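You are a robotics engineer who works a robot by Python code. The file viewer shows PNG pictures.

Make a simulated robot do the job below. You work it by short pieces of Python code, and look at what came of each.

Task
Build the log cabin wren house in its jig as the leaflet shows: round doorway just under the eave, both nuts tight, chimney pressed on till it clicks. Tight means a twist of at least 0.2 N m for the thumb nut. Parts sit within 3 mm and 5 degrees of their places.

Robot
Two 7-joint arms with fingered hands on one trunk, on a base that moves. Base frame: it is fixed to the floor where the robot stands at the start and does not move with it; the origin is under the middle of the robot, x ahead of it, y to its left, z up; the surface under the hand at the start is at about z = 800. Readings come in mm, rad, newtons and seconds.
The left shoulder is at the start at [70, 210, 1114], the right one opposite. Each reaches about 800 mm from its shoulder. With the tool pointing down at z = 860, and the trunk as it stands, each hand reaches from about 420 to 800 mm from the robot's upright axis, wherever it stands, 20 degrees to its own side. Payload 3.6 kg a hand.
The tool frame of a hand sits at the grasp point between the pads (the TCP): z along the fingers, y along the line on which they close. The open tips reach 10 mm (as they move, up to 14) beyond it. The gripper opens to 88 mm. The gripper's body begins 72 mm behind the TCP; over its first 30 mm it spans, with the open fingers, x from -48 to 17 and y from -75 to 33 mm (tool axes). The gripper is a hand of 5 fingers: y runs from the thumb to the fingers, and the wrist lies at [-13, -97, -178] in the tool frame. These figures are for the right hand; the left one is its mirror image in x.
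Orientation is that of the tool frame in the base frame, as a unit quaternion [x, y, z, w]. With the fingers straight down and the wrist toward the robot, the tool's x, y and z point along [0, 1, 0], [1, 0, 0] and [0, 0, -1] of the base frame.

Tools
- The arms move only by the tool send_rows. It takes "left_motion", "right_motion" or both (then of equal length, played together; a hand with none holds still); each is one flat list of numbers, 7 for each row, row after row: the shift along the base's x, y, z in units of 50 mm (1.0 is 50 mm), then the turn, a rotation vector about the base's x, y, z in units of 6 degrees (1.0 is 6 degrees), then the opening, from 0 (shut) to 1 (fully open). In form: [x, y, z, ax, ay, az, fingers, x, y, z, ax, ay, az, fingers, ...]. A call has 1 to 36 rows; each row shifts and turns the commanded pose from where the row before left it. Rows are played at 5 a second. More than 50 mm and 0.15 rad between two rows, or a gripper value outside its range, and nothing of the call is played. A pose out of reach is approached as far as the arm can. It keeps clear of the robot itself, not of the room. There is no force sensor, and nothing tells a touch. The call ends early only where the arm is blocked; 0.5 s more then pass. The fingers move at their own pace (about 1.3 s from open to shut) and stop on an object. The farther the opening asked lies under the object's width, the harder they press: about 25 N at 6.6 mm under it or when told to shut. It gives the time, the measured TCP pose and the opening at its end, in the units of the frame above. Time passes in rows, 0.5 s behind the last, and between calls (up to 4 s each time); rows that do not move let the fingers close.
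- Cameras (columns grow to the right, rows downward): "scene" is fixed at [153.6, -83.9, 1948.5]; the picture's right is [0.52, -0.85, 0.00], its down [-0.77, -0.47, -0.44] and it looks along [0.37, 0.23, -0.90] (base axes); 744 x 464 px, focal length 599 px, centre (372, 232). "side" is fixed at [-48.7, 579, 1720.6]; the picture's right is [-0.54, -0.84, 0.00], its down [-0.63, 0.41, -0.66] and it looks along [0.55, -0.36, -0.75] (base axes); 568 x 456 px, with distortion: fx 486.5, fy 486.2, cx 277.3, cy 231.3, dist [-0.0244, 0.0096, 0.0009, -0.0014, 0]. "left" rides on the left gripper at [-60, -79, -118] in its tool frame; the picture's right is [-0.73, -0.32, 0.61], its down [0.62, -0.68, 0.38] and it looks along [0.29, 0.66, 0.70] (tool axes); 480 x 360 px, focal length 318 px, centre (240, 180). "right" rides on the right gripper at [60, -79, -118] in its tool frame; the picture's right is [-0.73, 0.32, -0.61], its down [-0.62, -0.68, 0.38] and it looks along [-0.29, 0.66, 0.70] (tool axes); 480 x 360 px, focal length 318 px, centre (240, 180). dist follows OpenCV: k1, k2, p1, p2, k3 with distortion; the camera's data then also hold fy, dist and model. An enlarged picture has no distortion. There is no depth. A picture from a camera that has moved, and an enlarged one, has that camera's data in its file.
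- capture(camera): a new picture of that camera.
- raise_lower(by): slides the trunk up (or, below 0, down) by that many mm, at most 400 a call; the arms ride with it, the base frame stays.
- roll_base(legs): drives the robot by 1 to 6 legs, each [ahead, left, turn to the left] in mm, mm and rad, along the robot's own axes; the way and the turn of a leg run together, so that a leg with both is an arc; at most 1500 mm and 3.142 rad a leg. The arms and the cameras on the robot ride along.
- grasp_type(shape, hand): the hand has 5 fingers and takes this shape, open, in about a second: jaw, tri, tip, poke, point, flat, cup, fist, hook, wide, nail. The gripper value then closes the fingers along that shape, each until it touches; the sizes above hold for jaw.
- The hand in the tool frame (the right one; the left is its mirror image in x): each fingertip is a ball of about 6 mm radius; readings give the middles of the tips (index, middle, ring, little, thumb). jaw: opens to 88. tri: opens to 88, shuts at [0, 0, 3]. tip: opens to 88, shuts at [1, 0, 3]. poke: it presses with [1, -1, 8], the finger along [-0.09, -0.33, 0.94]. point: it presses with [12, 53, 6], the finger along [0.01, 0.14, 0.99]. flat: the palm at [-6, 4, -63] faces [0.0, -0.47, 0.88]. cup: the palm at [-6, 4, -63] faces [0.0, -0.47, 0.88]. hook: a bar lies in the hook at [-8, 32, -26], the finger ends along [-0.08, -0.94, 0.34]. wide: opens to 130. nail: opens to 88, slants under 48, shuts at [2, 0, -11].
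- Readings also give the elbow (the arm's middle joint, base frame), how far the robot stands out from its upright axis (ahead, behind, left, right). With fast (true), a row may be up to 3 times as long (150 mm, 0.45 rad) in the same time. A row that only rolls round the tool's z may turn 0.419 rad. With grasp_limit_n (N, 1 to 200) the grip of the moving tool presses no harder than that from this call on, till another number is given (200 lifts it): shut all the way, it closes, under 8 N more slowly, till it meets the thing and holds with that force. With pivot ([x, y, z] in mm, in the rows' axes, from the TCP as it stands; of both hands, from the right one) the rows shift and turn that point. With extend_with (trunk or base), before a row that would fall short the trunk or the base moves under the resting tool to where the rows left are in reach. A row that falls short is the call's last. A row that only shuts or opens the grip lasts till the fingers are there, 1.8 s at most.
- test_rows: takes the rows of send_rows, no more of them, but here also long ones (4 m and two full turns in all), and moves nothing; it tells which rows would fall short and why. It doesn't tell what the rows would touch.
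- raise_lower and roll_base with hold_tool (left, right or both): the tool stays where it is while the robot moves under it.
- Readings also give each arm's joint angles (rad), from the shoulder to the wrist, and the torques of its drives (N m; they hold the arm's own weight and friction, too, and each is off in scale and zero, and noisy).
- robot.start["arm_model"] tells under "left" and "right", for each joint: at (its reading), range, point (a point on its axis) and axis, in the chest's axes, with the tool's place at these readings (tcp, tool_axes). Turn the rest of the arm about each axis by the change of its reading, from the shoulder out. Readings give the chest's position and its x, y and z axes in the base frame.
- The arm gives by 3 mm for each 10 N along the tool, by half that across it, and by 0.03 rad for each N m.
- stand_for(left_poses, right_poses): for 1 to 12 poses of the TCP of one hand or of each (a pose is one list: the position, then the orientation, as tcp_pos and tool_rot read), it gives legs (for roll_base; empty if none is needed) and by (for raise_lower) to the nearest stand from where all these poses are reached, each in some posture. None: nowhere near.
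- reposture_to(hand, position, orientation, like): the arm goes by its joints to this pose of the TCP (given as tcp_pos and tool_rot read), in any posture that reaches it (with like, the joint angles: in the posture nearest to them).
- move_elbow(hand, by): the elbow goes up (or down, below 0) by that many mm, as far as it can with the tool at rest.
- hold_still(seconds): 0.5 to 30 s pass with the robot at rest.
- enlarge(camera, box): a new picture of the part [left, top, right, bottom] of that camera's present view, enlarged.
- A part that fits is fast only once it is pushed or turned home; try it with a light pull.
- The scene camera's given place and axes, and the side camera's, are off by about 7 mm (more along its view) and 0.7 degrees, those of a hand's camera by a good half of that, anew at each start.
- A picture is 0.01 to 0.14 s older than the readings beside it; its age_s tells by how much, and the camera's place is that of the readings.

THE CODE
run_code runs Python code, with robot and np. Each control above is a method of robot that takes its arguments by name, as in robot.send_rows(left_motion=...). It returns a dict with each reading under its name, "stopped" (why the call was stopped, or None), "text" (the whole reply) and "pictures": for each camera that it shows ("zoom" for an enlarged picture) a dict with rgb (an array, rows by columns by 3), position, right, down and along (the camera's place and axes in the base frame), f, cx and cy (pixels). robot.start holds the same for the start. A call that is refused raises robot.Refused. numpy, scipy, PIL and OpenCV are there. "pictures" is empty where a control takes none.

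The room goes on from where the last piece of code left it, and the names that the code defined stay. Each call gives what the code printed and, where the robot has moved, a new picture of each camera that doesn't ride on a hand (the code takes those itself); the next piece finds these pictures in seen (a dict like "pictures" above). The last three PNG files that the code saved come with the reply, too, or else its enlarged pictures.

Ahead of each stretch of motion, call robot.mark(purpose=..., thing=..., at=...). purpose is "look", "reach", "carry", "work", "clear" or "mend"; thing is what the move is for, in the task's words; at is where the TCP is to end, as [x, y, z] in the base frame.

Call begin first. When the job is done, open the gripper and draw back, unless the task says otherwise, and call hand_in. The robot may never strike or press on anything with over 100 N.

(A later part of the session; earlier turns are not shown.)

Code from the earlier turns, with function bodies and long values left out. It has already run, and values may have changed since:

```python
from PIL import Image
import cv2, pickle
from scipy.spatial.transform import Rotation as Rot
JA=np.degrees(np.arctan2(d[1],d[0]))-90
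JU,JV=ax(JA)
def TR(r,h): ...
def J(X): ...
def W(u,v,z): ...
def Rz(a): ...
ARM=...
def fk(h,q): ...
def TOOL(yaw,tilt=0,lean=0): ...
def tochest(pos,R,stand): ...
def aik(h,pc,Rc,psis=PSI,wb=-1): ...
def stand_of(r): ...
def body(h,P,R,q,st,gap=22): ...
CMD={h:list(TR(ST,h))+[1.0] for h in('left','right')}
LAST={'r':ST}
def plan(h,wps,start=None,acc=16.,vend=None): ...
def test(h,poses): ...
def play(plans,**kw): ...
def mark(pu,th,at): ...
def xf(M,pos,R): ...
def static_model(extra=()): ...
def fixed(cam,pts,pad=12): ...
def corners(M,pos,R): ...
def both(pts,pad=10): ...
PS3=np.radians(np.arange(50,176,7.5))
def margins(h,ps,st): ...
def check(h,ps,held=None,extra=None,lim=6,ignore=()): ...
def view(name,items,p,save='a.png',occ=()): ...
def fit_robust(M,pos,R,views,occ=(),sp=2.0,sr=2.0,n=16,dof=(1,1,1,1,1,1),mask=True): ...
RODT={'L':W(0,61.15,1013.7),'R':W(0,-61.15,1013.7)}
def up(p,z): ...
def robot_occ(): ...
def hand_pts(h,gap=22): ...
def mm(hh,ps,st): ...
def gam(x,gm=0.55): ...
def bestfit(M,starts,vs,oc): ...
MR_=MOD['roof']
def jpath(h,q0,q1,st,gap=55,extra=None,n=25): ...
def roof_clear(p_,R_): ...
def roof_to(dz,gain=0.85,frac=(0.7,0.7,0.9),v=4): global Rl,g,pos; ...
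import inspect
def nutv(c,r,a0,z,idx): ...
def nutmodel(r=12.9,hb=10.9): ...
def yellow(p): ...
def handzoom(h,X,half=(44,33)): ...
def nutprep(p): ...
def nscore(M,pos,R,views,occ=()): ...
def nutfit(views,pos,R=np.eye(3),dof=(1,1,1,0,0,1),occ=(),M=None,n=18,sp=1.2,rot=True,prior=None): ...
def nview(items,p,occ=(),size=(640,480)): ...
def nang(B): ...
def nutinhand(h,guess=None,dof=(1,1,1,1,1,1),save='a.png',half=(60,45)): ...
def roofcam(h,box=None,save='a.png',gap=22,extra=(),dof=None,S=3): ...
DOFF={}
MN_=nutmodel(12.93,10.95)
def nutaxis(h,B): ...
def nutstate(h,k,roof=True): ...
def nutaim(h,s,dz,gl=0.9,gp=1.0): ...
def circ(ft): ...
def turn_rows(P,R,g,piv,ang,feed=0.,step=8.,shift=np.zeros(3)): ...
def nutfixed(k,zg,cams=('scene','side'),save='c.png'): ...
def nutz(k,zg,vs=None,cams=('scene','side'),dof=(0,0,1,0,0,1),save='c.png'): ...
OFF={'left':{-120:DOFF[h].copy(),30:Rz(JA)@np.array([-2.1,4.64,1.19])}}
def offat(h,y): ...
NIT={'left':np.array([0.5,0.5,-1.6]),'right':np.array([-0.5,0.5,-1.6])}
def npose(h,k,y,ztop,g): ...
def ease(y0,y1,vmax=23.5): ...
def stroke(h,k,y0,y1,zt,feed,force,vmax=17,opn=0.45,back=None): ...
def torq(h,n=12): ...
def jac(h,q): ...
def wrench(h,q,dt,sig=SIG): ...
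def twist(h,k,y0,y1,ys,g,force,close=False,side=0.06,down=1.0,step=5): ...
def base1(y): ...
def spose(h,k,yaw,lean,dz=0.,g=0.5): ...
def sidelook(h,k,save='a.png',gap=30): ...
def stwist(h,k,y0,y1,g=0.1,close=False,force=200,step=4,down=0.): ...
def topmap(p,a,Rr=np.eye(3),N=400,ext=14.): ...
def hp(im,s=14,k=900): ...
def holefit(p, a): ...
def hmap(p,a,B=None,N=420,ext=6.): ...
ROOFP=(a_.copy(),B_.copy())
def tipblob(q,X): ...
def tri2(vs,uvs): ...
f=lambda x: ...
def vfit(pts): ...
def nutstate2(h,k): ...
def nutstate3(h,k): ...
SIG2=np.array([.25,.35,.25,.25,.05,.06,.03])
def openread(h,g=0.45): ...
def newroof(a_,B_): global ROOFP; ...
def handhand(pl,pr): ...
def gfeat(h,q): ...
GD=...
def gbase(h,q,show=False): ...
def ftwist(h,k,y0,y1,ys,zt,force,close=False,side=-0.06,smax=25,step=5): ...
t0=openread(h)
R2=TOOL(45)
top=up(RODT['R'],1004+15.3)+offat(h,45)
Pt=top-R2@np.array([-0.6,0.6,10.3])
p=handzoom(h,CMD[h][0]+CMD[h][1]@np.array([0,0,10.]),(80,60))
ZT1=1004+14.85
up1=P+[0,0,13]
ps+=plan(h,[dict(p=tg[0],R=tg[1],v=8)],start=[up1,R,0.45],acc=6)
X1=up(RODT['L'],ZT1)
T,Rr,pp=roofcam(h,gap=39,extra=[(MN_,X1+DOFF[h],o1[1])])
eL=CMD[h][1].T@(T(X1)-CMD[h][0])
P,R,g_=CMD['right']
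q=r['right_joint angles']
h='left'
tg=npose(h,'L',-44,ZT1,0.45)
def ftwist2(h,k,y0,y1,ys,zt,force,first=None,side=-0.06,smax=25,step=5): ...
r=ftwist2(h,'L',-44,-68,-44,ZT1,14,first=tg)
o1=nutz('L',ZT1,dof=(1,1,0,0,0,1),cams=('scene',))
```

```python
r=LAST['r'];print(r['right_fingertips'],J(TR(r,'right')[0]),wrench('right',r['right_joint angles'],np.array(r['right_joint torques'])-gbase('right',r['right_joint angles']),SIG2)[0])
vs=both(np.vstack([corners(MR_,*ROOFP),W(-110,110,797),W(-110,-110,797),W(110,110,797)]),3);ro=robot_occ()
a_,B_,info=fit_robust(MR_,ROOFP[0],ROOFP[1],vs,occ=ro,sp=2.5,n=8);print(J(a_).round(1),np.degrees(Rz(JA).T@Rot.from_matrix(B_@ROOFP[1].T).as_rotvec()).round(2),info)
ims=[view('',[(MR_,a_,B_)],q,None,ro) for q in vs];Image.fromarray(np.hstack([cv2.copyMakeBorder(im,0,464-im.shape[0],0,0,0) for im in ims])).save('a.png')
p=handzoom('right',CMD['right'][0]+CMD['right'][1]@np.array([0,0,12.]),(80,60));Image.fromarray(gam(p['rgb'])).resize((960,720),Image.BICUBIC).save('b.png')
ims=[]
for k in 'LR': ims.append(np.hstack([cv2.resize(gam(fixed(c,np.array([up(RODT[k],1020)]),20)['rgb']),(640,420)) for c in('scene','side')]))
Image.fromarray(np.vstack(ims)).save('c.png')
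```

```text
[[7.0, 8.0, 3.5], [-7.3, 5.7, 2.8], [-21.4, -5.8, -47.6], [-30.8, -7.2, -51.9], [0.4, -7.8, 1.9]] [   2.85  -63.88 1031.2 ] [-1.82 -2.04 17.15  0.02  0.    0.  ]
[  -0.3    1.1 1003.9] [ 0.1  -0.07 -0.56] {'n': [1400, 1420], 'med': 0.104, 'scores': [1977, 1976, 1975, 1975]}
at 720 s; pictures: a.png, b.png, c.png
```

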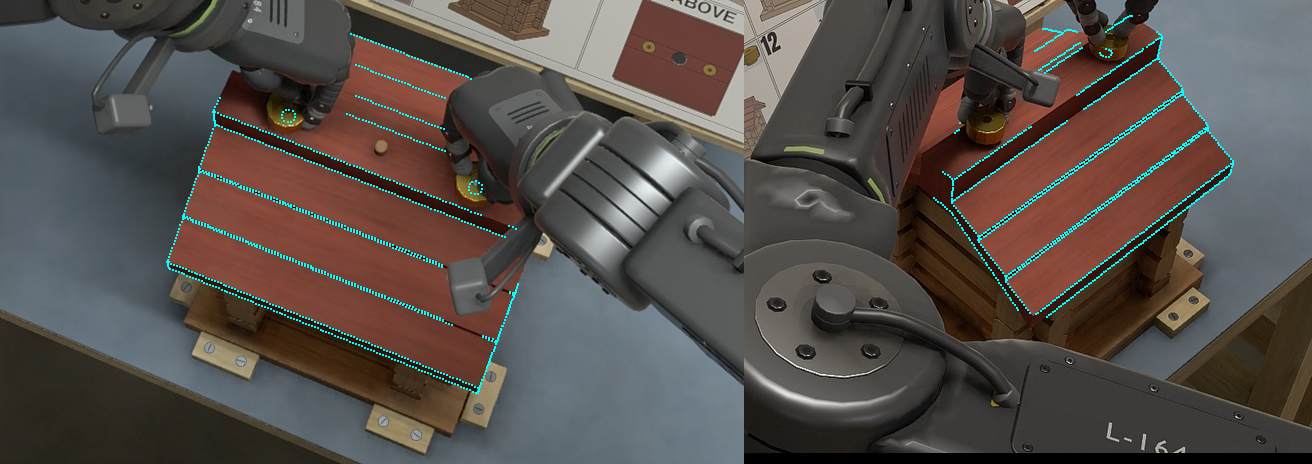

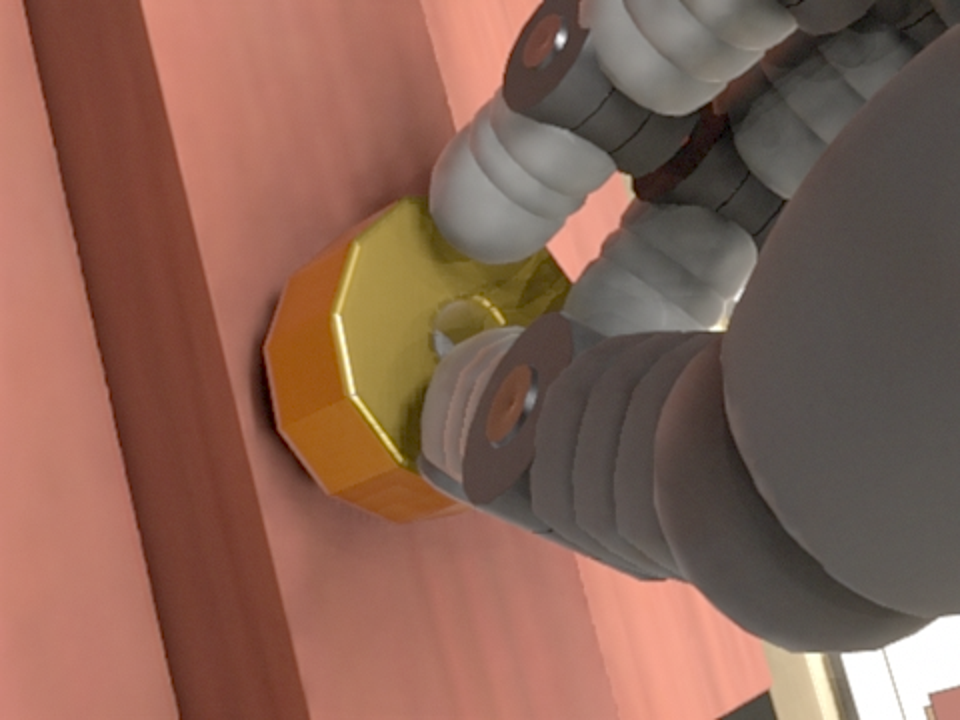

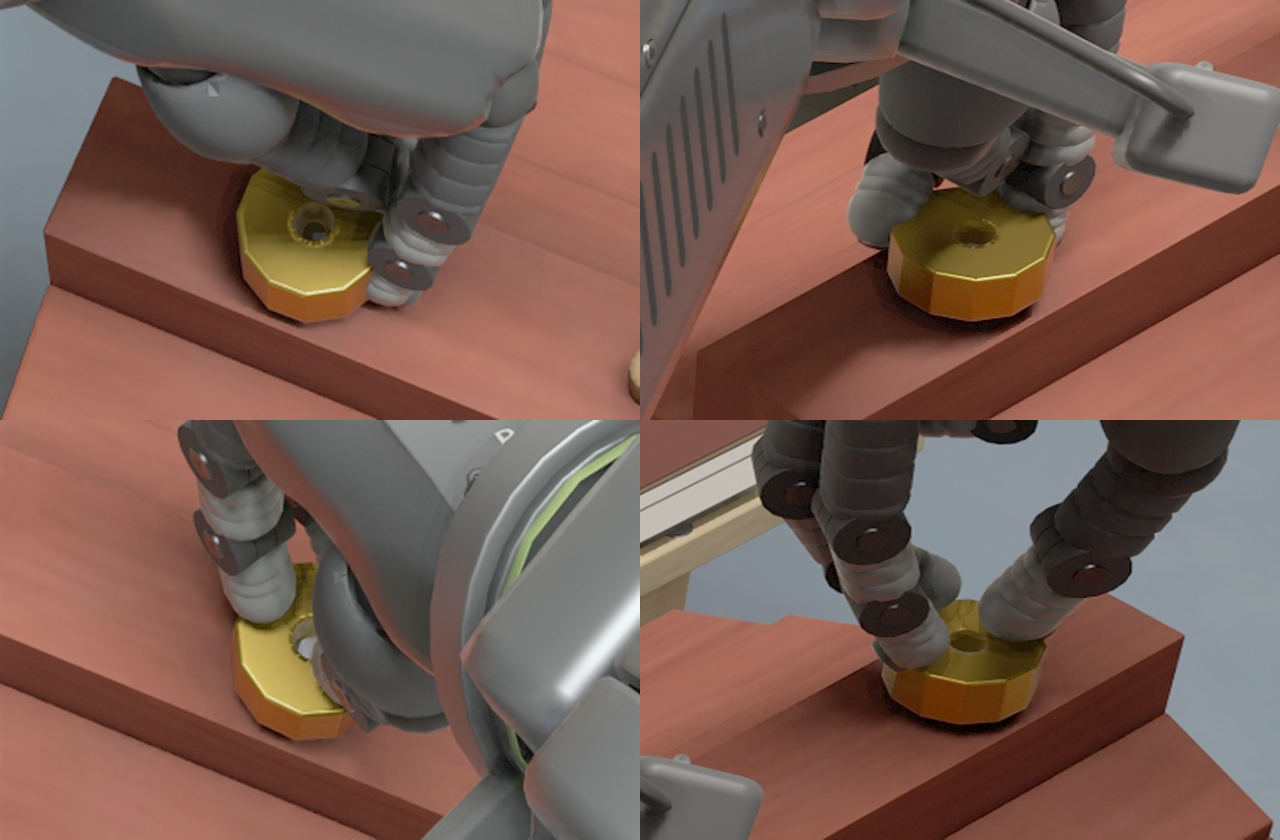

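```python
h='left';P,R=CMD[h][:2];d=0.85*JU-0.3*JV
P1=P+12*d+[0,0,2.5];P2=P1+4*d+[0,0,4];P3=P+9*d+[0,0,24]
ps=plan(h,[dict(p=P1,v=3,b=2),dict(p=P2,v=5,b=2),dict(p=P3,v=8)],acc=3);ps.append((P3,R,0.45))
print(len(ps),test(h,ps));mark('mend','thumb nut',P3)
r=play({h:ps},grasp_limit_n=8);print(r['left_fingertips'],r['right_fingertips'],J(TR(r,'right')[0]))
vs=both(corners(MR_,*ROOFP),4);ro=robot_occ()
a_,B_,info=fit_robust(MR_,a_,B_,vs,occ=ro,sp=1.0,n=5);print(J(a_).round(2),np.degrees(Rz(JA).T@Rot.from_matrix(B_@ROOFP[1].T).as_rotvec()).round(2),info);newroof(a_,B_)
o1=nutz('L',ZT1,dof=(1,1,0,0,0,1))
DOFF[h]=offat(h,-68);X1=up(RODT['L'],ZT1);T,Rr,pp=roofcam(h,gap=39,extra=[(MN_,X1+DOFF[h],o1[1])],save=None)
p=handzoom(h,T(X1),(40,30));a,B,info=nutfit([p],T(X1),o1[1],dof=(1,1,0,0,0,1),sp=0.6);print(nang(B))
Image.fromarray(np.hstack([hmap(p,a),np.clip(gam(topmap(p,a,N=420).astype(np.uint8)),0,255)[...,1]])).save('a.png')
```

```text
11 every row is in reach
left t 728.6 tcpJ [   9.4   57.6 1037.8] err [ 3.3 -0.7 -1.5] rot [0.   0.   0.23] gap 38.1 q [ 1.81  0.67 -1.82  1.68  1.91 -0.83 -0.28] marg 0.58 elbowJ [-205.  374. 1247.] chest z 1191.1
[[-7.8, 26.2, 1.9], [6.3, 26.5, 2.8], [20.4, -6.2, -46.4], [30.9, -6.7, -52.3], [-0.5, -26.0, 3.1]] [[9.9, 7.1, 4.1], [-7.3, 5.7, 2.8], [-21.4, -5.8, -47.6], [-30.8, -7.2, -51.9], [-1.2, -7.8, 3.3]] [   2.464  -61.7   1030.6  ]
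[   0.66    0.53 1003.99] [ 0.09 -0.   -0.53] {'n': [1382, 1448], 'med': 0.107, 'scores': [2003, 2003, 2003, 2003]}
rods [array([   1.41,   61.19, 1013.7 ]), array([   0.09,  -61.15, 1013.7 ])]
nut top above ridge 14.85 ang 2.1 uv [-0.65 61.28] ['14.85/3/103', '14.85/3/91'] {'n': [141, 141], 'med': 0.119, 'sc': [173, 172, 172, 171]} lean [0. 0.]
roof seen off by [-0.17 -0.64 -0.58] rot [0.2  0.03 0.05] {'n': [1400], 'med': 0.086, 'scores': [971, 971, 969, 968]}
2.6156188096963735
at 729 s; pictures: scene, side, c.png, a.png
```

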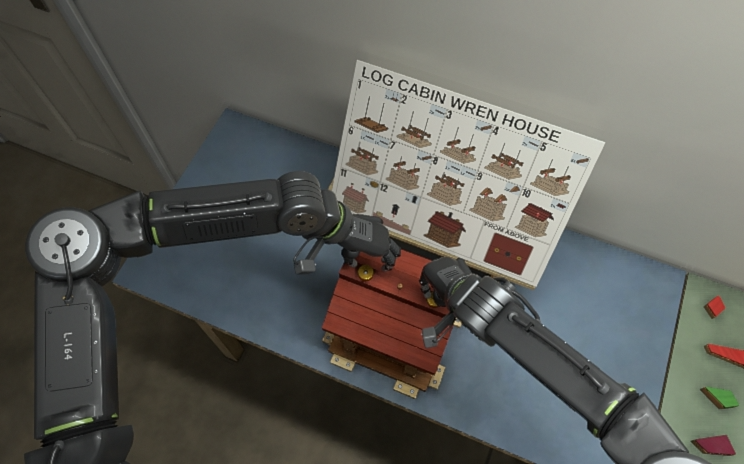

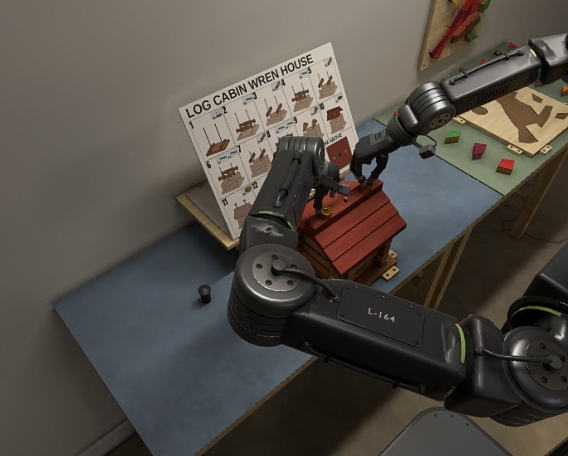

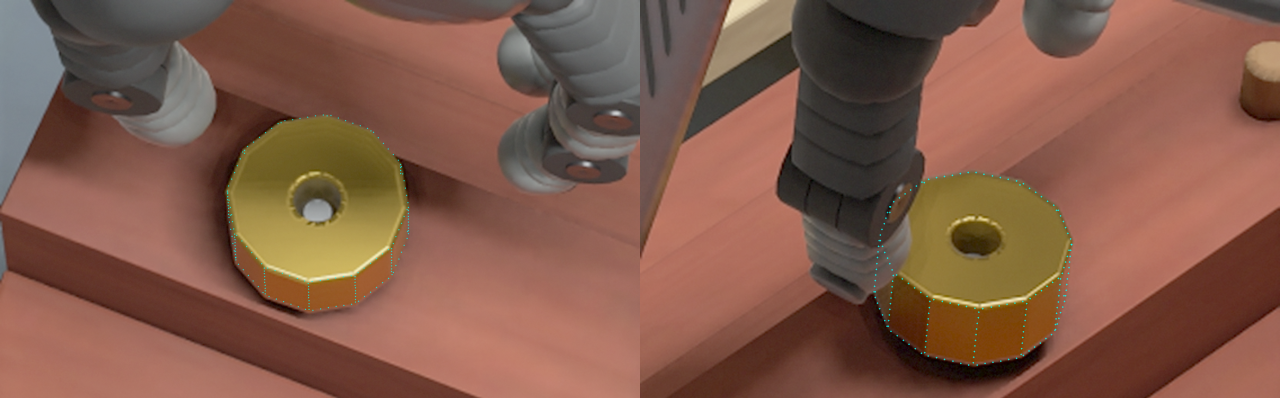

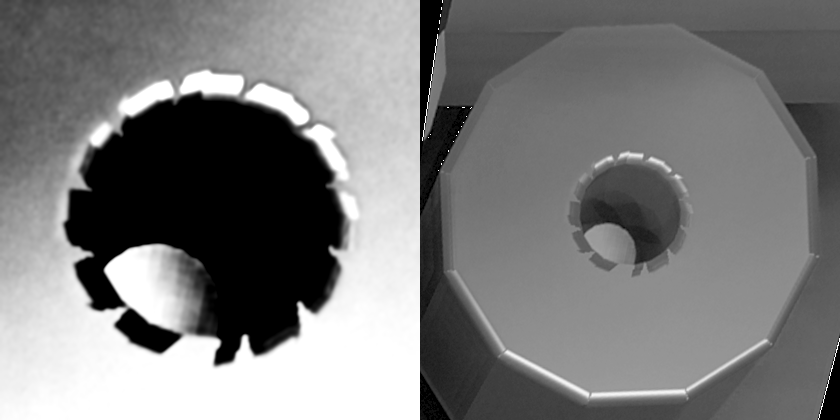

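```python
RODT['L']=W(-0.4,61.25,1013.7)
S=static_model()
for V in (S['V'] if isinstance(S['V'],list) else [S['V']])[:12]: V=np.array(V);print(V.min(0).round(1),V.max(0).round(1))
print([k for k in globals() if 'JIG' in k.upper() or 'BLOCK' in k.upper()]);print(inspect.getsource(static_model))
for V in MR_['V']: print('roof',np.array(V).min(0).round(1),np.array(V).max(0).round(1))
print(np.array(MR_['V'][1]).round(1))
q=fixed('scene',np.array([W(-110,140,797),W(110,140,797),W(0,60,1000),W(-130,60,797)]),5);Image.fromarray(gam(q['rgb'])).save('a.png')
```

```text
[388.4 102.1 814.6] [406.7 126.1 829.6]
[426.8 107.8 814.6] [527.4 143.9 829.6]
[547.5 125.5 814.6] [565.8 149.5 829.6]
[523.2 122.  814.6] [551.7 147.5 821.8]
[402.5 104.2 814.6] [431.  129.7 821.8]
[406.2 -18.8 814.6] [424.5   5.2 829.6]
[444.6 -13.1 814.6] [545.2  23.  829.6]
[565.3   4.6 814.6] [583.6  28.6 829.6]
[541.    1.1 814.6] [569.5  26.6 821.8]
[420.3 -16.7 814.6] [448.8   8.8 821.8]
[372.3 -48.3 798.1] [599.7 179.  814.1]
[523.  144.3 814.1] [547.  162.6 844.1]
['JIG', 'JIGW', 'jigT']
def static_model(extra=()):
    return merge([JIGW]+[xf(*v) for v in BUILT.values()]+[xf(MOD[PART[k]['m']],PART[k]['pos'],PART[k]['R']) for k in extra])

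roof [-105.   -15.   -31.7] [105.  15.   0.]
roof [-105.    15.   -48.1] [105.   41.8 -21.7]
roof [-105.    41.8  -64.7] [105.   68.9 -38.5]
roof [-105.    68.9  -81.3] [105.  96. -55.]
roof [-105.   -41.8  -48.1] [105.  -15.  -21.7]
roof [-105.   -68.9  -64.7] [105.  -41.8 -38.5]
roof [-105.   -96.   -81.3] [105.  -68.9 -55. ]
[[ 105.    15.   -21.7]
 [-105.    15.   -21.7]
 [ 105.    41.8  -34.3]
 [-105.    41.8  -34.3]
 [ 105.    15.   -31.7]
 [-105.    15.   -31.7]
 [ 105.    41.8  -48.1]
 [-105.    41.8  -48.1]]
at 729 s; pictures: a.png
```

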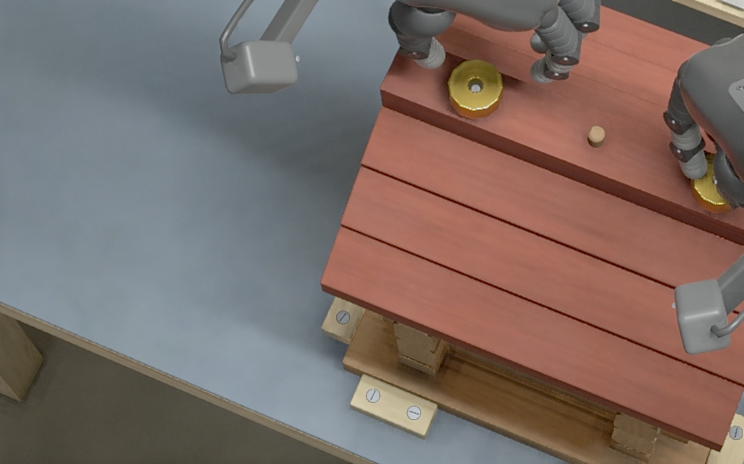

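```python
st=stand_of(LAST['r']);nrm=Rz(JA)@np.array([-12.6,0,26.8]);nrm/=np.linalg.norm(nrm)
Cb=ROOFP[0]-54*JU+84*JV+[0,0,-38.5-12.2*0.47]
def brace(yaw,tilt,dz=0.):
    lean=min(np.arange(-40,40,0.5),key=lambda l:abs(TOOL(yaw,tilt,l)[:,0]@nrm));R=TOOL(yaw,tilt,lean)
    return (Cb+(6+dz)*nrm-R@np.array([0.3,6.5,4.0]),R,0.02),lean
def armarm(pl,pr):
    ql=max([s for s in aik('left',*tochest(pl[0],pl[1],st),psis=PS3) if s[2][1]<1.57],key=lambda s:s[0])[2];qr=max([s for s in aik('right',*tochest(pr[0],pr[1],st),psis=PS3) if s[2][1]<1.57],key=lambda s:s[0])[2]
    A=np.vstack(list(body('left',pl[0],pl[1],ql,st,4).values()));Bq=np.vstack(list(body('right',pr[0],pr[1],qr,st,38).values()))
    from scipy.spatial import cKDTree
    return round(float(cKDTree(A).query(Bq)[0].min()))
OFF0={k:v for k,v in OFF['right'].items()}
for yaw in(-15,-30,-45,-60):
    for tilt in(0,10,18):
        pb,lean=brace(yaw,tilt);m=mm('left',[pb],st)
        print(yaw,tilt,lean,'margin %.2f'%m,'off normal %.0f'%np.degrees(np.arccos(-pb[1][:,2]@nrm)),[armarm(pb,npose('right','L',y,ZT1,0)) for y in(63,33,3)] if m>0 else '', 'thumb above slat %.1f'%((pb[0]+pb[1]@np.array([0,-7,2.7])-Cb)@nrm-6))
print([round(mm('right',[npose('right','L',y,ZT1,0)],st),2) for y in(93,63,33,3,-20)])
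```

```text
-15 0 7.0 margin 0.29 off normal 24 [23, 4, 2] thumb above slat 6.7
-15 10 6.5 margin 0.19 off normal 14 [32, 19, 13] thumb above slat 4.6
-15 18 6.5 margin 0.14 off normal 6 [38, 29, 19] thumb above slat 2.8
-30 0 13.0 margin 0.28 off normal 22 [21, 5, 5] thumb above slat 6.2
-30 10 12.5 margin 0.18 off normal 12 [31, 24, 14] thumb above slat 4.0
-30 18 12.5 margin 0.13 off normal 4 [38, 29, 19] thumb above slat 2.3
-45 0 18.5 margin 0.26 off normal 18 [20, 11, 7] thumb above slat 5.3
-45 10 17.5 margin 0.19 off normal 8 [27, 26, 14] thumb above slat 3.2
-45 18 17.5 margin 0.15 off normal 0 [34, 31, 20] thumb above slat 1.4
-60 0 22.0 margin 0.26 off normal 12 [23, 13, 4] thumb above slat 4.1
-60 10 21.5 margin 0.21 off normal 3 [27, 27, 14] thumb above slat 2.0
-60 18 21.5 margin 0.19 off normal 4 [32, 32, 22] thumb above slat 0.3
[np.float64(0.54), np.float64(0.66), np.float64(0.57), np.float64(0.42), np.float64(0.27)]
at 729 s; pictures: none, as the robot has not moved
```

```python
h='left';OB=Rz(JA)@np.array([-0.5,0.5,-0.5])
pb,lean=brace(-60,16,10);pb=(pb[0]+OB,pb[1],pb[2]);P,R,_=CMD[h]
ps=plan(h,[dict(p=W(-40,82,1036),R=TOOL(-63,8,11),g=0.15,b=25),dict(p=pb[0]+14*nrm,R=pb[1],g=0.02,b=10,v=25),dict(p=pb[0],v=12)])
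RH=xf(MR_,*ROOFP)['H']+xf(MN_,up(RODT['L'],ZT1),np.eye(3))['H']
def roofclear(h,ps):
    o={}
    for p_,R_,g_ in ps:
        for k,v in hand_pts(h,max(g_*86,2)).items(): o[k]=min(o.get(k,99),round(min(float(((p_+v@R_.T)@e[:,:3].T+e[:,3]).max(1).min()) for e in RH)))
    return o
print(len(ps),test(h,ps),roofclear(h,ps),margins(h,ps,st),[handhand(x,CMD['right']) for x in ps])
mark('reach','wren house',pb[0]);r=play({h:ps},grasp_limit_n=8);LB0=np.array(r['left_joint torques']);print(r['left_fingertips'])
DOFF[h]=OB.copy();T,Rr,pp=roofcam(h,box=[100,0,480,360],gap=4);ft=np.array(r['left_fingertips'])[[0,1,4]];X=CMD[h][0]+ft@CMD[h][1].T
print('tips above slat',((X-T(Cb))@nrm-6).round(1),'uv',(J(X)-J(T(Cb))+J(Cb))[:,:2].round(1).tolist())
```

```text
9 every row is in reach {'flange': 88, 'palm': 42, 'cam': 99, 'brk': 99, 'thumb': 11, 'fing': 8, 'ring': 22} 0.62/102/j6 0.67/102/j4 0.50/88/j4 0.38/80/j4 0.28/65/j4 0.21/58/j4 0.15/50/j4 0.15/50/j4 0.17/50/j4 [55, 62, 77, 89, 100, 109, 117, 118, 118]
left t 731.2 tcpJ [-60.4  91.3 974.4] err [ 5.4  0.9 -1.1] rot [ 0.28 -0.12  0.16] gap 4.1 q [ 1.61  1.02 -1.9   2.35  0.44 -0.7   0.76] marg 0.17 elbowJ [-273.  453. 1181.] chest z 1184.6
[[-6.2, 5.3, 2.4], [8.2, 7.7, 2.6], [20.7, -6.1, -47.3], [29.8, -6.9, -51.7], [0.4, -6.8, 2.0]]
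roof seen off by [-0.64 -0.86  1.43] rot [-0.07  0.11 -0.01] {'n': [1135], 'med': 0.07, 'scores': [856, 855, 855, 855]}
tips above slat [9.7 9.6 9.6] uv [[-66.1, 83.4], [-54.0, 89.4], [-67.1, 97.1]]
at 731 s; pictures: scene, side, a.png
```

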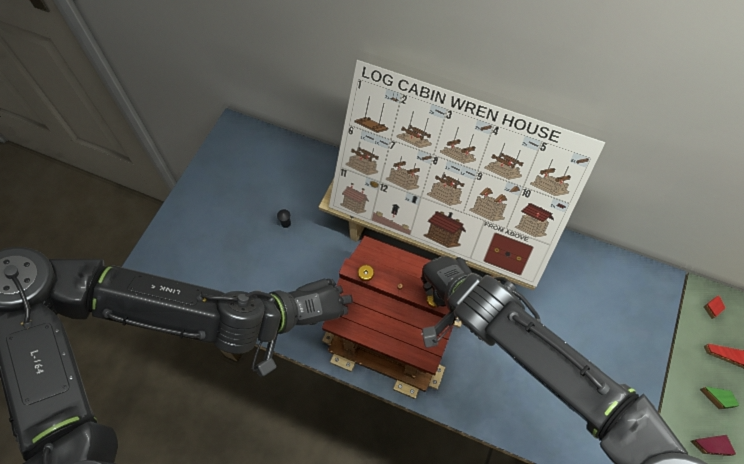

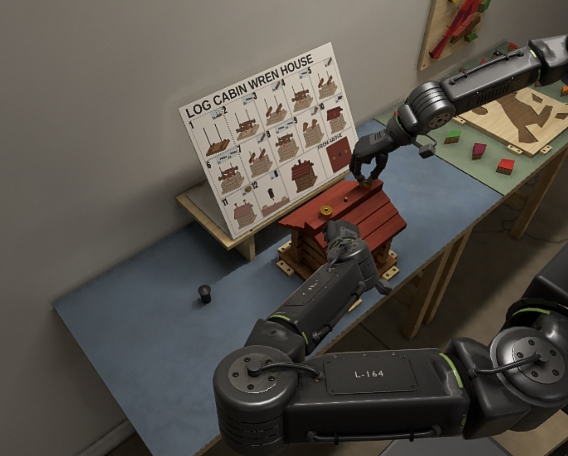

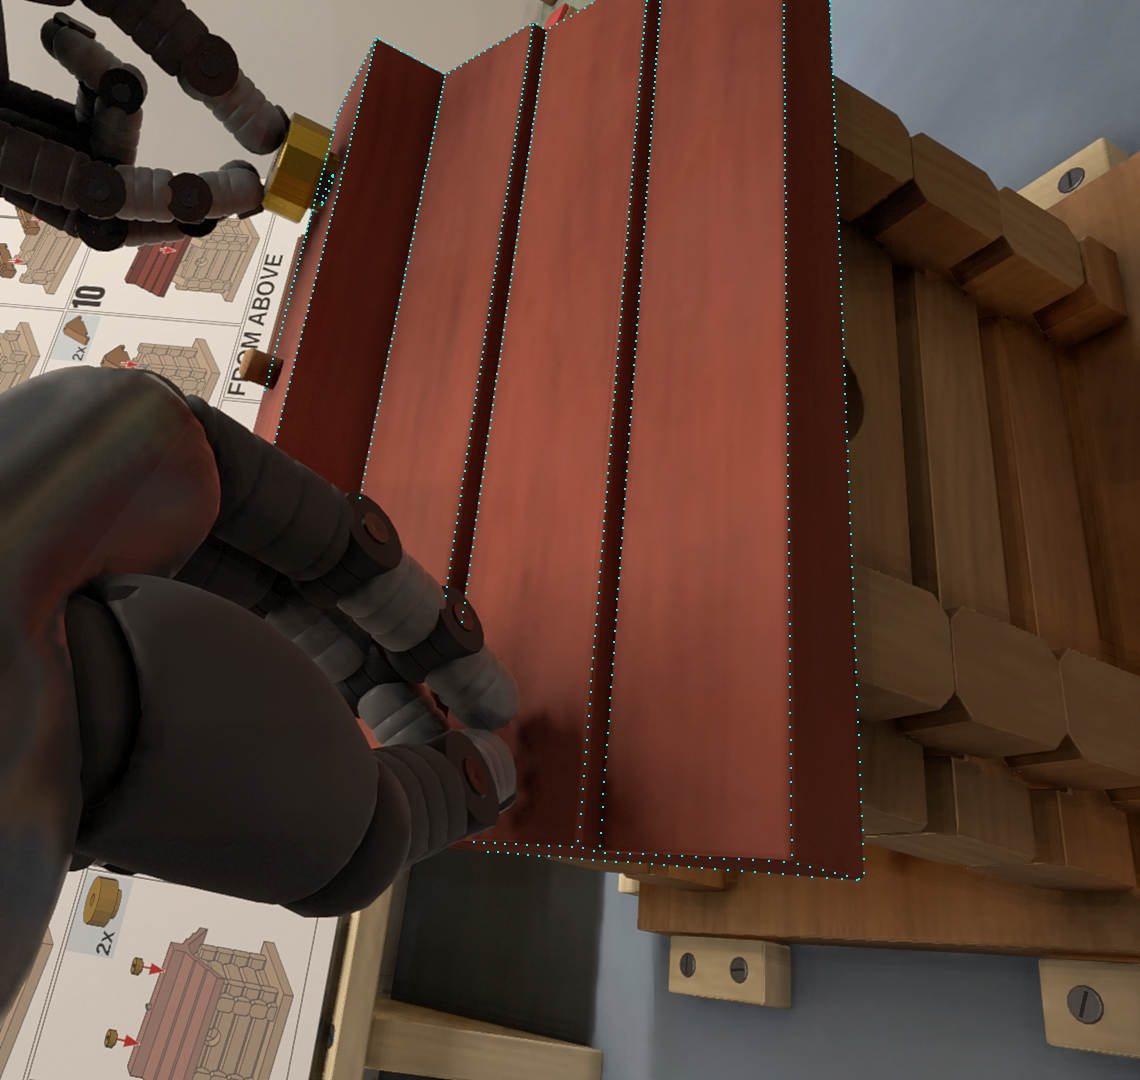

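```python
h='left';P,R,g_=CMD[h];Pc=P-9.6*nrm-3*JV;Pp=Pc-4.3*nrm
mark('work','wren house',Pc);r=play({h:plan(h,[dict(p=Pc+2*nrm,v=6,b=1.5),dict(p=Pp,v=3)],acc=4)},grasp_limit_n=8);print(r['left_fingertips'],wrench(h,r['left_joint angles'],np.array(r['left_joint torques'])-LB0,SIG2)[0])
h='right';P,R,g_=CMD[h];NIT['right']=np.array([-0.4,-0.9,-2.6]);tg=npose(h,'L',63,ZT1,0.45)
ps=plan(h,[dict(p=P+[0,0,20],v=10,b=6),dict(p=W(0,-5,1046),R=TOOL(55),g=0.4,v=35,b=20),dict(p=tg[0]+[0,0,22],R=tg[1],g=0.45,v=30)])
print(len(ps),test(h,ps),roofclear(h,ps),margins(h,ps,st),[handhand(CMD['left'],x) for x in ps+[tg]])
mark('reach','thumb nut',tg[0]);r=play({h:ps},grasp_limit_n=8)
DOFF[h]=offat(h,63);X1=up(RODT['L'],ZT1);T,Rr,pp=roofcam(h,gap=39,extra=[(MN_,X1+DOFF[h],o1[1])]);print('nut 1 top in right tool',(CMD[h][1].T@(T(X1)-CMD[h][0])).round(2))
o1=nutz('L',ZT1,dof=(1,1,0,0,0,1));o2=nutz('R',1004+15.4,dof=(1,1,0,0,0,1),save='b.png')
```

```text
left t 732.9 tcpJ [-60.3  85.1 969.1] err [-0.5 -2.3  6.2] rot [ 0.5  -0.17  0.32] gap 1.4 q [ 1.58  0.99 -1.9   2.32  0.42 -0.7   0.77] marg 0.19 elbowJ [-267.  449. 1181.] chest z 1185.9
[[-6.8, 6.8, 3.1], [8.3, 6.3, 3.3], [20.4, -6.6, -45.9], [30.1, -6.9, -51.8], [-0.3, -7.8, 1.7]] [-0.53  1.22 18.06 -0.04  0.25 -0.11]
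8 every row is in reach {'flange': 99, 'palm': 68, 'cam': 99, 'brk': 99, 'thumb': 15, 'fing': 14, 'ring': 49} 0.60/102/j6 0.58/102/j6 0.58/110/j3 0.61/110/j3 0.64/110/j3 0.66/110/j3 0.68/110/j3 0.68/110/j3 [114, 115, 108, 86, 65, 46, 35, 32, 28]
right t 735.6 tcpJ [  -2.2   59.5 1039.9] err [-1.5  1.5  0.7] rot [-0.32 -0.26  0.1 ] gap 38.4 q [ 1.9   0.32 -1.92  1.59  1.81 -0.7   0.12] marg 0.65 elbowJ [-167. -286. 1278.] chest z 1189.2
roof seen off by [ 1.57 -6.82  1.9 ] rot [ 0.1   0.25 -0.57] {'n': [488], 'med': 0.069, 'scores': [365, 365, 365, 360]}
nut 1 top in right tool [-3.9  -2.01 18.3 ]
nut top above ridge 14.85 ang 1.8 uv [ 1.05 60.24] ['14.85/30/61', '14.85/1/103'] {'n': [89, 135], 'med': 0.082, 'sc': [158, 158, 156, 156]} lean [0. 0.]
nut top above ridge 15.40 ang 23.4 uv [  0.77 -61.76] ['15.40/23/108'] {'n': [139], 'med': 0.084, 'sc': [108, 108, 107, 107]} lean [0. 0.]
at 746 s; pictures: scene, side, a.png, c.png, b.png
```

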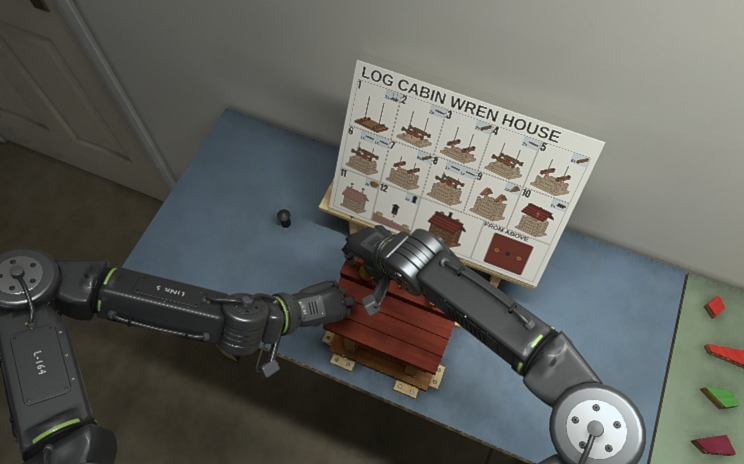

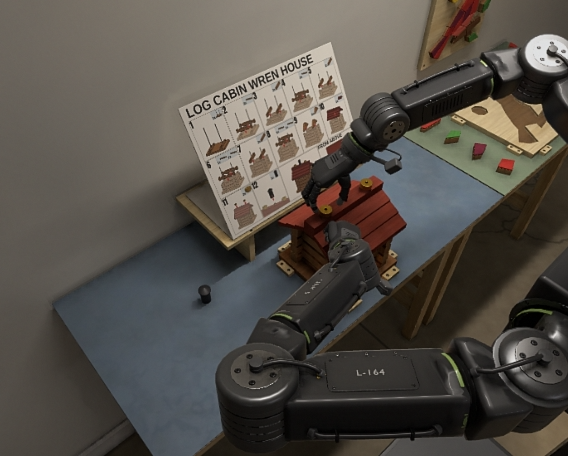

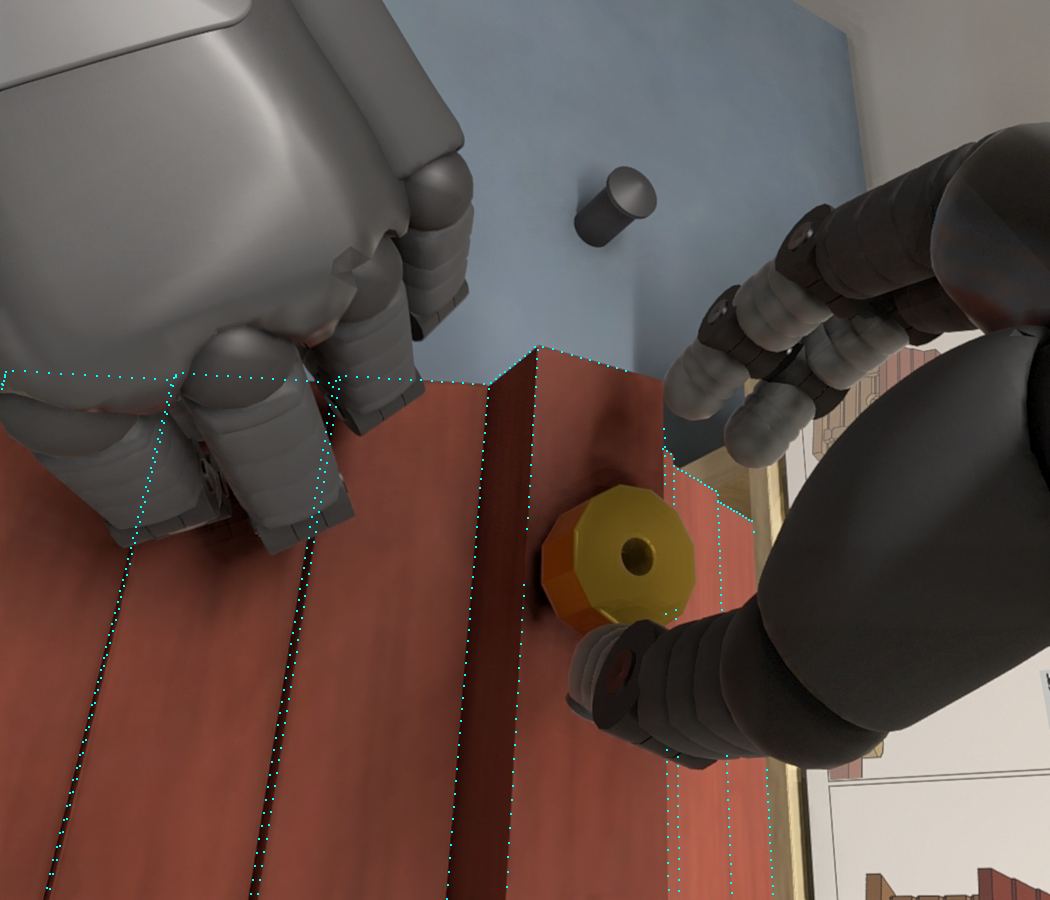

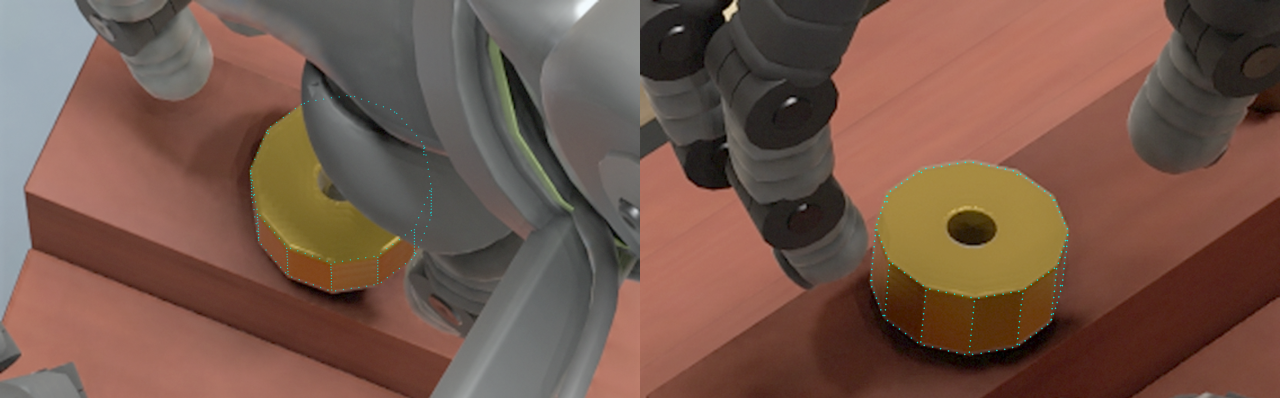

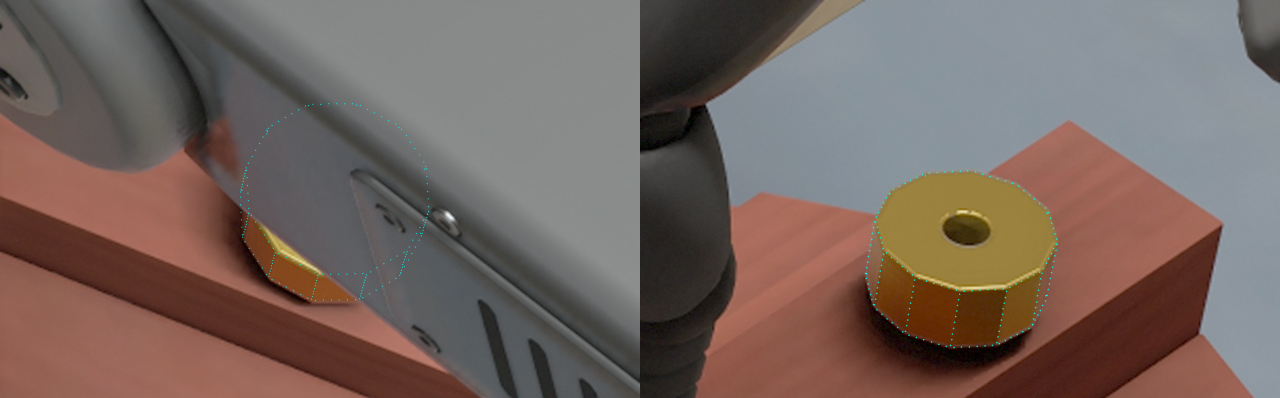

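```python
import inspect
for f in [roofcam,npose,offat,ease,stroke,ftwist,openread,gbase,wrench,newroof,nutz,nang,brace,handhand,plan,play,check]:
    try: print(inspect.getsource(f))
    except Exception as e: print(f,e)
print(OFF); print(NIT); print(DOFF); print(RODT); print(o1, J(o1) if len(np.shape(o1))==1 and len(o1)==3 else None); print(CMD)
```

```text
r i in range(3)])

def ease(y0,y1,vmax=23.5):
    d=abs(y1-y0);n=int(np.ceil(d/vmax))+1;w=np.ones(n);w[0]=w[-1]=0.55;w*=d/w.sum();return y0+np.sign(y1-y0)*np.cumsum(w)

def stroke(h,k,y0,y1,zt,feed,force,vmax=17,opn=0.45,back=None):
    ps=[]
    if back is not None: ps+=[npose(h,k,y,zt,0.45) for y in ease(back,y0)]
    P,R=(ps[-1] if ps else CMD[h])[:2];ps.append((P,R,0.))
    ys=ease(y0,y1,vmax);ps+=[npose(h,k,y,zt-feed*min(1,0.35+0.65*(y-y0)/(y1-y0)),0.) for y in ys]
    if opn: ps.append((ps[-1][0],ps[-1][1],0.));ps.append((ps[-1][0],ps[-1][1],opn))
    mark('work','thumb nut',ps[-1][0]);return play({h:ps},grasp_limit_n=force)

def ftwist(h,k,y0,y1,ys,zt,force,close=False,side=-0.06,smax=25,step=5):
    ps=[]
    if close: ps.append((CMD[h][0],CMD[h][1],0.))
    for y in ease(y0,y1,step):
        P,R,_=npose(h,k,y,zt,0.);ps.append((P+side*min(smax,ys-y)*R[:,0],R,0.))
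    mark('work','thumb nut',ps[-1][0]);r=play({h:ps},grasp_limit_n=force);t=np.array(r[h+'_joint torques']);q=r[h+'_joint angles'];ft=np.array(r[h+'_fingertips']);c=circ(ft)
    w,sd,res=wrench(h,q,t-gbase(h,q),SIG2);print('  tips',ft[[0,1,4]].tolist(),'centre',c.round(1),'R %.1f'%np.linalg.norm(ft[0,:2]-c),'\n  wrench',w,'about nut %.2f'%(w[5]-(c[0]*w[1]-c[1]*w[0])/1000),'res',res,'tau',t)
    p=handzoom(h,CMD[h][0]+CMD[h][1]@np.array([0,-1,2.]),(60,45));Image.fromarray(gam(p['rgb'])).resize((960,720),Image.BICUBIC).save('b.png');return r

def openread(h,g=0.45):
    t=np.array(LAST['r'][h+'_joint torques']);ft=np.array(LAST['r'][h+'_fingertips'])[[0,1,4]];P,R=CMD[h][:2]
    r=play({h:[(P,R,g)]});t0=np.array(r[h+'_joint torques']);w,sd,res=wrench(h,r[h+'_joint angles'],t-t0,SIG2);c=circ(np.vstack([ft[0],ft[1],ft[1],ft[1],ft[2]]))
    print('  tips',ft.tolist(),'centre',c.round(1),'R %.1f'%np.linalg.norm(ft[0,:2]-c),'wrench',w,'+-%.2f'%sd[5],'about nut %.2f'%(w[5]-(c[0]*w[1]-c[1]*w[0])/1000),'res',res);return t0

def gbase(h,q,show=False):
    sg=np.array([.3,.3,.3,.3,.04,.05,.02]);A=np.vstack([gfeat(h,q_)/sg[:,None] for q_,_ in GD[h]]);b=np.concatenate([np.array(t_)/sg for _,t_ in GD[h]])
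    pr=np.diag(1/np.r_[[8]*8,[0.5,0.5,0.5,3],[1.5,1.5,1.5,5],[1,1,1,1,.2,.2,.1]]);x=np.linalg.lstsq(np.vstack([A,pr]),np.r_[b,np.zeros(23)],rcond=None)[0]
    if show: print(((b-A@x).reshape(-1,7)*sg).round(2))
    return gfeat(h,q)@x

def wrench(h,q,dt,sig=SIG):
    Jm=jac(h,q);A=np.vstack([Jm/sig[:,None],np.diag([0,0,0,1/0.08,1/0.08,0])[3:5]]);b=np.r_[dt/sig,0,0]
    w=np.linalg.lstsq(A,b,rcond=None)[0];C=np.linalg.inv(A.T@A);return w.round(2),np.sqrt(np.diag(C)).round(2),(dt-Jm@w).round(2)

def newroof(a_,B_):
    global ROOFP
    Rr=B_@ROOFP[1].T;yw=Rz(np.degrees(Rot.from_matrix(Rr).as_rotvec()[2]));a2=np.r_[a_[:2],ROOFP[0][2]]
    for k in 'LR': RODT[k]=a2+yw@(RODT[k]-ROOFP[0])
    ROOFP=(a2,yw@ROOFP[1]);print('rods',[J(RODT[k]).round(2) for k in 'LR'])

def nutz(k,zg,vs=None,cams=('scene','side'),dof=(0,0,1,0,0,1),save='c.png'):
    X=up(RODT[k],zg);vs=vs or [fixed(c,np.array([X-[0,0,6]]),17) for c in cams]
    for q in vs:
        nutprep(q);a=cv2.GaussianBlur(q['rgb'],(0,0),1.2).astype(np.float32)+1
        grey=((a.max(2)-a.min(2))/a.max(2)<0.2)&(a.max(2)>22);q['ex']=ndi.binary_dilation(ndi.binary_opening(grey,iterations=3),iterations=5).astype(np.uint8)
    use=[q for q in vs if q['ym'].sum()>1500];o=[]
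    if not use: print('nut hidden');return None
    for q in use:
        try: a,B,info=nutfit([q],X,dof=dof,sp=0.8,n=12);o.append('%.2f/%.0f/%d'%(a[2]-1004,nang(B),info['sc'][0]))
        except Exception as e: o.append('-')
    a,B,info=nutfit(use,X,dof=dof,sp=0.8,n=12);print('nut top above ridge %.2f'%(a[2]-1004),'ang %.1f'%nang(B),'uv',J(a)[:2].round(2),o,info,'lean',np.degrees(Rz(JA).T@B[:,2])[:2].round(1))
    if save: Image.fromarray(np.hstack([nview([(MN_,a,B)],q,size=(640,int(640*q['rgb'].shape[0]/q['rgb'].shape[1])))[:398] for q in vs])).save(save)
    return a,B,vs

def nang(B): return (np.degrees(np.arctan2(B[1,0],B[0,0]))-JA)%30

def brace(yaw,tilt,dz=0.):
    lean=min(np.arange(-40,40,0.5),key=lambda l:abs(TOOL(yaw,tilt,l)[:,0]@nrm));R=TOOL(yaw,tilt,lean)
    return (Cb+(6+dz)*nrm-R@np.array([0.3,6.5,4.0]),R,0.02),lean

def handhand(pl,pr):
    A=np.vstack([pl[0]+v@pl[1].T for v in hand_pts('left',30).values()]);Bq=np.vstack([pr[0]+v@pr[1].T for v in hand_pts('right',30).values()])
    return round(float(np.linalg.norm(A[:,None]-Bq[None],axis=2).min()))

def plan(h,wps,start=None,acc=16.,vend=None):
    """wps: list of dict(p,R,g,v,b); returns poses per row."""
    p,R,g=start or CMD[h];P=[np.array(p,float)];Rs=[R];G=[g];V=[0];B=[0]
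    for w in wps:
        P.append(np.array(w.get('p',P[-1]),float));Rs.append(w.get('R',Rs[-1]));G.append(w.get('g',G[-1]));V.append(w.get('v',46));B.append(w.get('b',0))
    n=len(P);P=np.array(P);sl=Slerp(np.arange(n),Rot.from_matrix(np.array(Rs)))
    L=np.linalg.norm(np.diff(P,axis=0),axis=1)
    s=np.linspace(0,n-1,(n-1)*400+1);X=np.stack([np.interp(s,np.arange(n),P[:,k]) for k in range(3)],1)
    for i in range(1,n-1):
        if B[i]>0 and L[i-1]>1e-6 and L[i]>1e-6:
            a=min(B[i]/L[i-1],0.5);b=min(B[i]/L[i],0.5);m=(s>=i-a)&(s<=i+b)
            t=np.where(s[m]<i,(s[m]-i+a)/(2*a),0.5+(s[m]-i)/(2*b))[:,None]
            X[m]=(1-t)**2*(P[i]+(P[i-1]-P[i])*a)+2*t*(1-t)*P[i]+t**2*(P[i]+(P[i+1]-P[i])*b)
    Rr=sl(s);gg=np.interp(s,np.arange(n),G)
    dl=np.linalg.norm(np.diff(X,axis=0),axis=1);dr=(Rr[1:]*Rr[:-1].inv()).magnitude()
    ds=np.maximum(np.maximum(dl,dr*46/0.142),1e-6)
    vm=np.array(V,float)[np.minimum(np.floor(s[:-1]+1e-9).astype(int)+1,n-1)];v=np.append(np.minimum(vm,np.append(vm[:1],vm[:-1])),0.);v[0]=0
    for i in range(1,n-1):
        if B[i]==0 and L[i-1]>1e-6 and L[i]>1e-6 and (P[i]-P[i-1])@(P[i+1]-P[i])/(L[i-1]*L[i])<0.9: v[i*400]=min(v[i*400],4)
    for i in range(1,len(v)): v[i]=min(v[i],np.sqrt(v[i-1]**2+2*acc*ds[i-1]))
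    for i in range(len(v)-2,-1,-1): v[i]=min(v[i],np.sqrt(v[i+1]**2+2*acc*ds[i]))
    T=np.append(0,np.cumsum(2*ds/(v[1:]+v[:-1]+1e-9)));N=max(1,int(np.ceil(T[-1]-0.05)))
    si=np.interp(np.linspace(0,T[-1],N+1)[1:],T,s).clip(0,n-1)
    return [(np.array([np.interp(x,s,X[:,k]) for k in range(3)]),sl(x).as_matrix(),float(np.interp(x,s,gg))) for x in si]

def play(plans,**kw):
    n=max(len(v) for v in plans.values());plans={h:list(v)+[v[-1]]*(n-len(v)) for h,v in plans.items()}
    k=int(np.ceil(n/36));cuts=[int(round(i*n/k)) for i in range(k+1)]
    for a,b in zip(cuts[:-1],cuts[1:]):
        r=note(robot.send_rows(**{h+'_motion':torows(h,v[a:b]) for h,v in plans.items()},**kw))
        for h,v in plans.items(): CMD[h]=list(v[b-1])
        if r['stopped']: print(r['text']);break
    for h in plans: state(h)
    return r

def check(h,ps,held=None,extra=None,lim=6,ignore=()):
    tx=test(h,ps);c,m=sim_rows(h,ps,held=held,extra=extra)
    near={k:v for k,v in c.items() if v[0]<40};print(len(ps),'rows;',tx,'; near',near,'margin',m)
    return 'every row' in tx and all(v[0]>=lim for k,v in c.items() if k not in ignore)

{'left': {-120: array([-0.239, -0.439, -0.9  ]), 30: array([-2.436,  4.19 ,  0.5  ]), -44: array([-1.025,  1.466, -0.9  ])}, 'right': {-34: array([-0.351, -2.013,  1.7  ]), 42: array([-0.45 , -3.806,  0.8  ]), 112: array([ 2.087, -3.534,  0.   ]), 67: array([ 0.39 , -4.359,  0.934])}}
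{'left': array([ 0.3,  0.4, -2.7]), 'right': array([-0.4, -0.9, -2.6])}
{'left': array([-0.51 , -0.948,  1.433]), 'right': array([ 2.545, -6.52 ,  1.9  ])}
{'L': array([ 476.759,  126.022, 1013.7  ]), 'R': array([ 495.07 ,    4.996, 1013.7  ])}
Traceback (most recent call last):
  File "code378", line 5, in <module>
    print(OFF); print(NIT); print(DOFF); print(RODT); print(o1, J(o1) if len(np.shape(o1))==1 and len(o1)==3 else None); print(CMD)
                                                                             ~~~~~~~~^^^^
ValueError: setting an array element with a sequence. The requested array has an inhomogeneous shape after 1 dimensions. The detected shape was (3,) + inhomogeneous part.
at 746 s; pictures: none, as the robot has not moved
```

```python
print(J(o1[0]), CMD, J(ROOFP[0]), [J(RODT[k]) for k in 'LR'])
print(ZT1, NIT, h)
print(LAST['r']['text'])
```

```text
[   1.053   60.241 1018.85 ] {'left': [array([414.117, 143.259, 962.885]), array([[ 0.667,  0.597,  0.447],
       [ 0.657, -0.754,  0.026],
       [ 0.352,  0.276, -0.894]]), 0.02], 'right': [array([ 476.923,  122.732, 1039.162]), array([[-0.948,  0.319,  0.   ],
       [ 0.319,  0.948,  0.   ],
       [ 0.   ,  0.   , -1.   ]]), 0.45]} [   0.663    0.526 1004.038] [array([  -0.4 ,   61.25, 1013.7 ]), array([   0.088,  -61.152, 1013.7  ])]
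1018.85 {'left': array([ 0.3,  0.4, -2.7]), 'right': array([-0.4, -0.9, -2.6])} right
time_s: 735.6
left_tcp_pos: [415.4, 141.4, 968.7]
left_tool_rot: [0.91, 0.346, 0.222, 0.064]
left_finger_gap: 1.4
left_shape: tri
left_fingertips: [[-7.7, 6.0, 3.6], [8.3, 6.3, 3.3], [20.4, -6.6, -45.9], [30.1, -6.9, -51.8], [0.0, -7.4, 1.8]]
left_joint angles: [1.578, 0.991, -1.897, 2.32, 0.417, -0.702, 0.771]
left_joint torques: [6.36, 0.05, 2.37, -2.22, -0.12, -0.92, -0.15]
left_elbow: [158.8, 469.3, 1181.6]
right_tcp_pos: [475.2, 124.0, 1039.9]
right_tool_rot: [0.161, 0.987, -0.002, 0.003]
right_finger_gap: 38.4
right_shape: tri
right_fingertips: [[7.6, 24.7, 3.1], [-7.0, 26.0, 3.5], [-21.4, -6.0, -46.2], [-30.8, -7.2, -51.9], [0.0, -26.6, 3.0]]
right_joint angles: [1.901, 0.321, -1.916, 1.592, 1.806, -0.696, 0.12]
right_joint torques: [9.92, 0.72, 8.79, -2.8, 0.0, 0.46, -0.13]
right_elbow: [362.5, -242.1, 1277.8]
right joints allow a turn about the tool's z of: [1.92, -1.047]
trunk travel left (down, up): [-723.0, 217.0]
robot x, y, heading: [-37.1, -19.0, 0.145]
stands out: [579.0, 267.0, 521.0, 350.0]
chest position: [-33.1, -15.8, 1189.2]
chest axes: [[0.9892, 0.1464, 0.0007], [-0.1464, 0.9892, -0.0011], [-0.0009, 0.0009, 1.0]]
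at 746 s; pictures: none, as the robot has not moved
```

```python
h='right'
print(J(o1[0]))
X1=up(RODT['L'],ZT1)
T,Rr,p=roofcam(h,gap=38,extra=[(MN_,X1+DOFF[h],o1[1])])
print('nut top in tool (roof-based)',(CMD[h][1].T@(T(X1)-CMD[h][0])).round(2))
print('T(X1)-X1',(T(X1)-X1).round(2))
p=handzoom(h,T(X1),(60,45));Image.fromarray(gam(p['rgb'])).resize((960,720),Image.BICUBIC).save('b.png')
```

```text
[   1.053   60.241 1018.85 ]
roof seen off by [ 1.96 -6.17  2.23] rot [ 0.05  0.24 -0.53] {'n': [492], 'med': 0.067, 'scores': [369, 368, 363, 363]}
nut top in tool (roof-based) [-3.89 -1.27 18.03]
T(X1)-X1 [ 3.45 -5.74  2.29]
at 756 s; pictures: a.png, b.png
```

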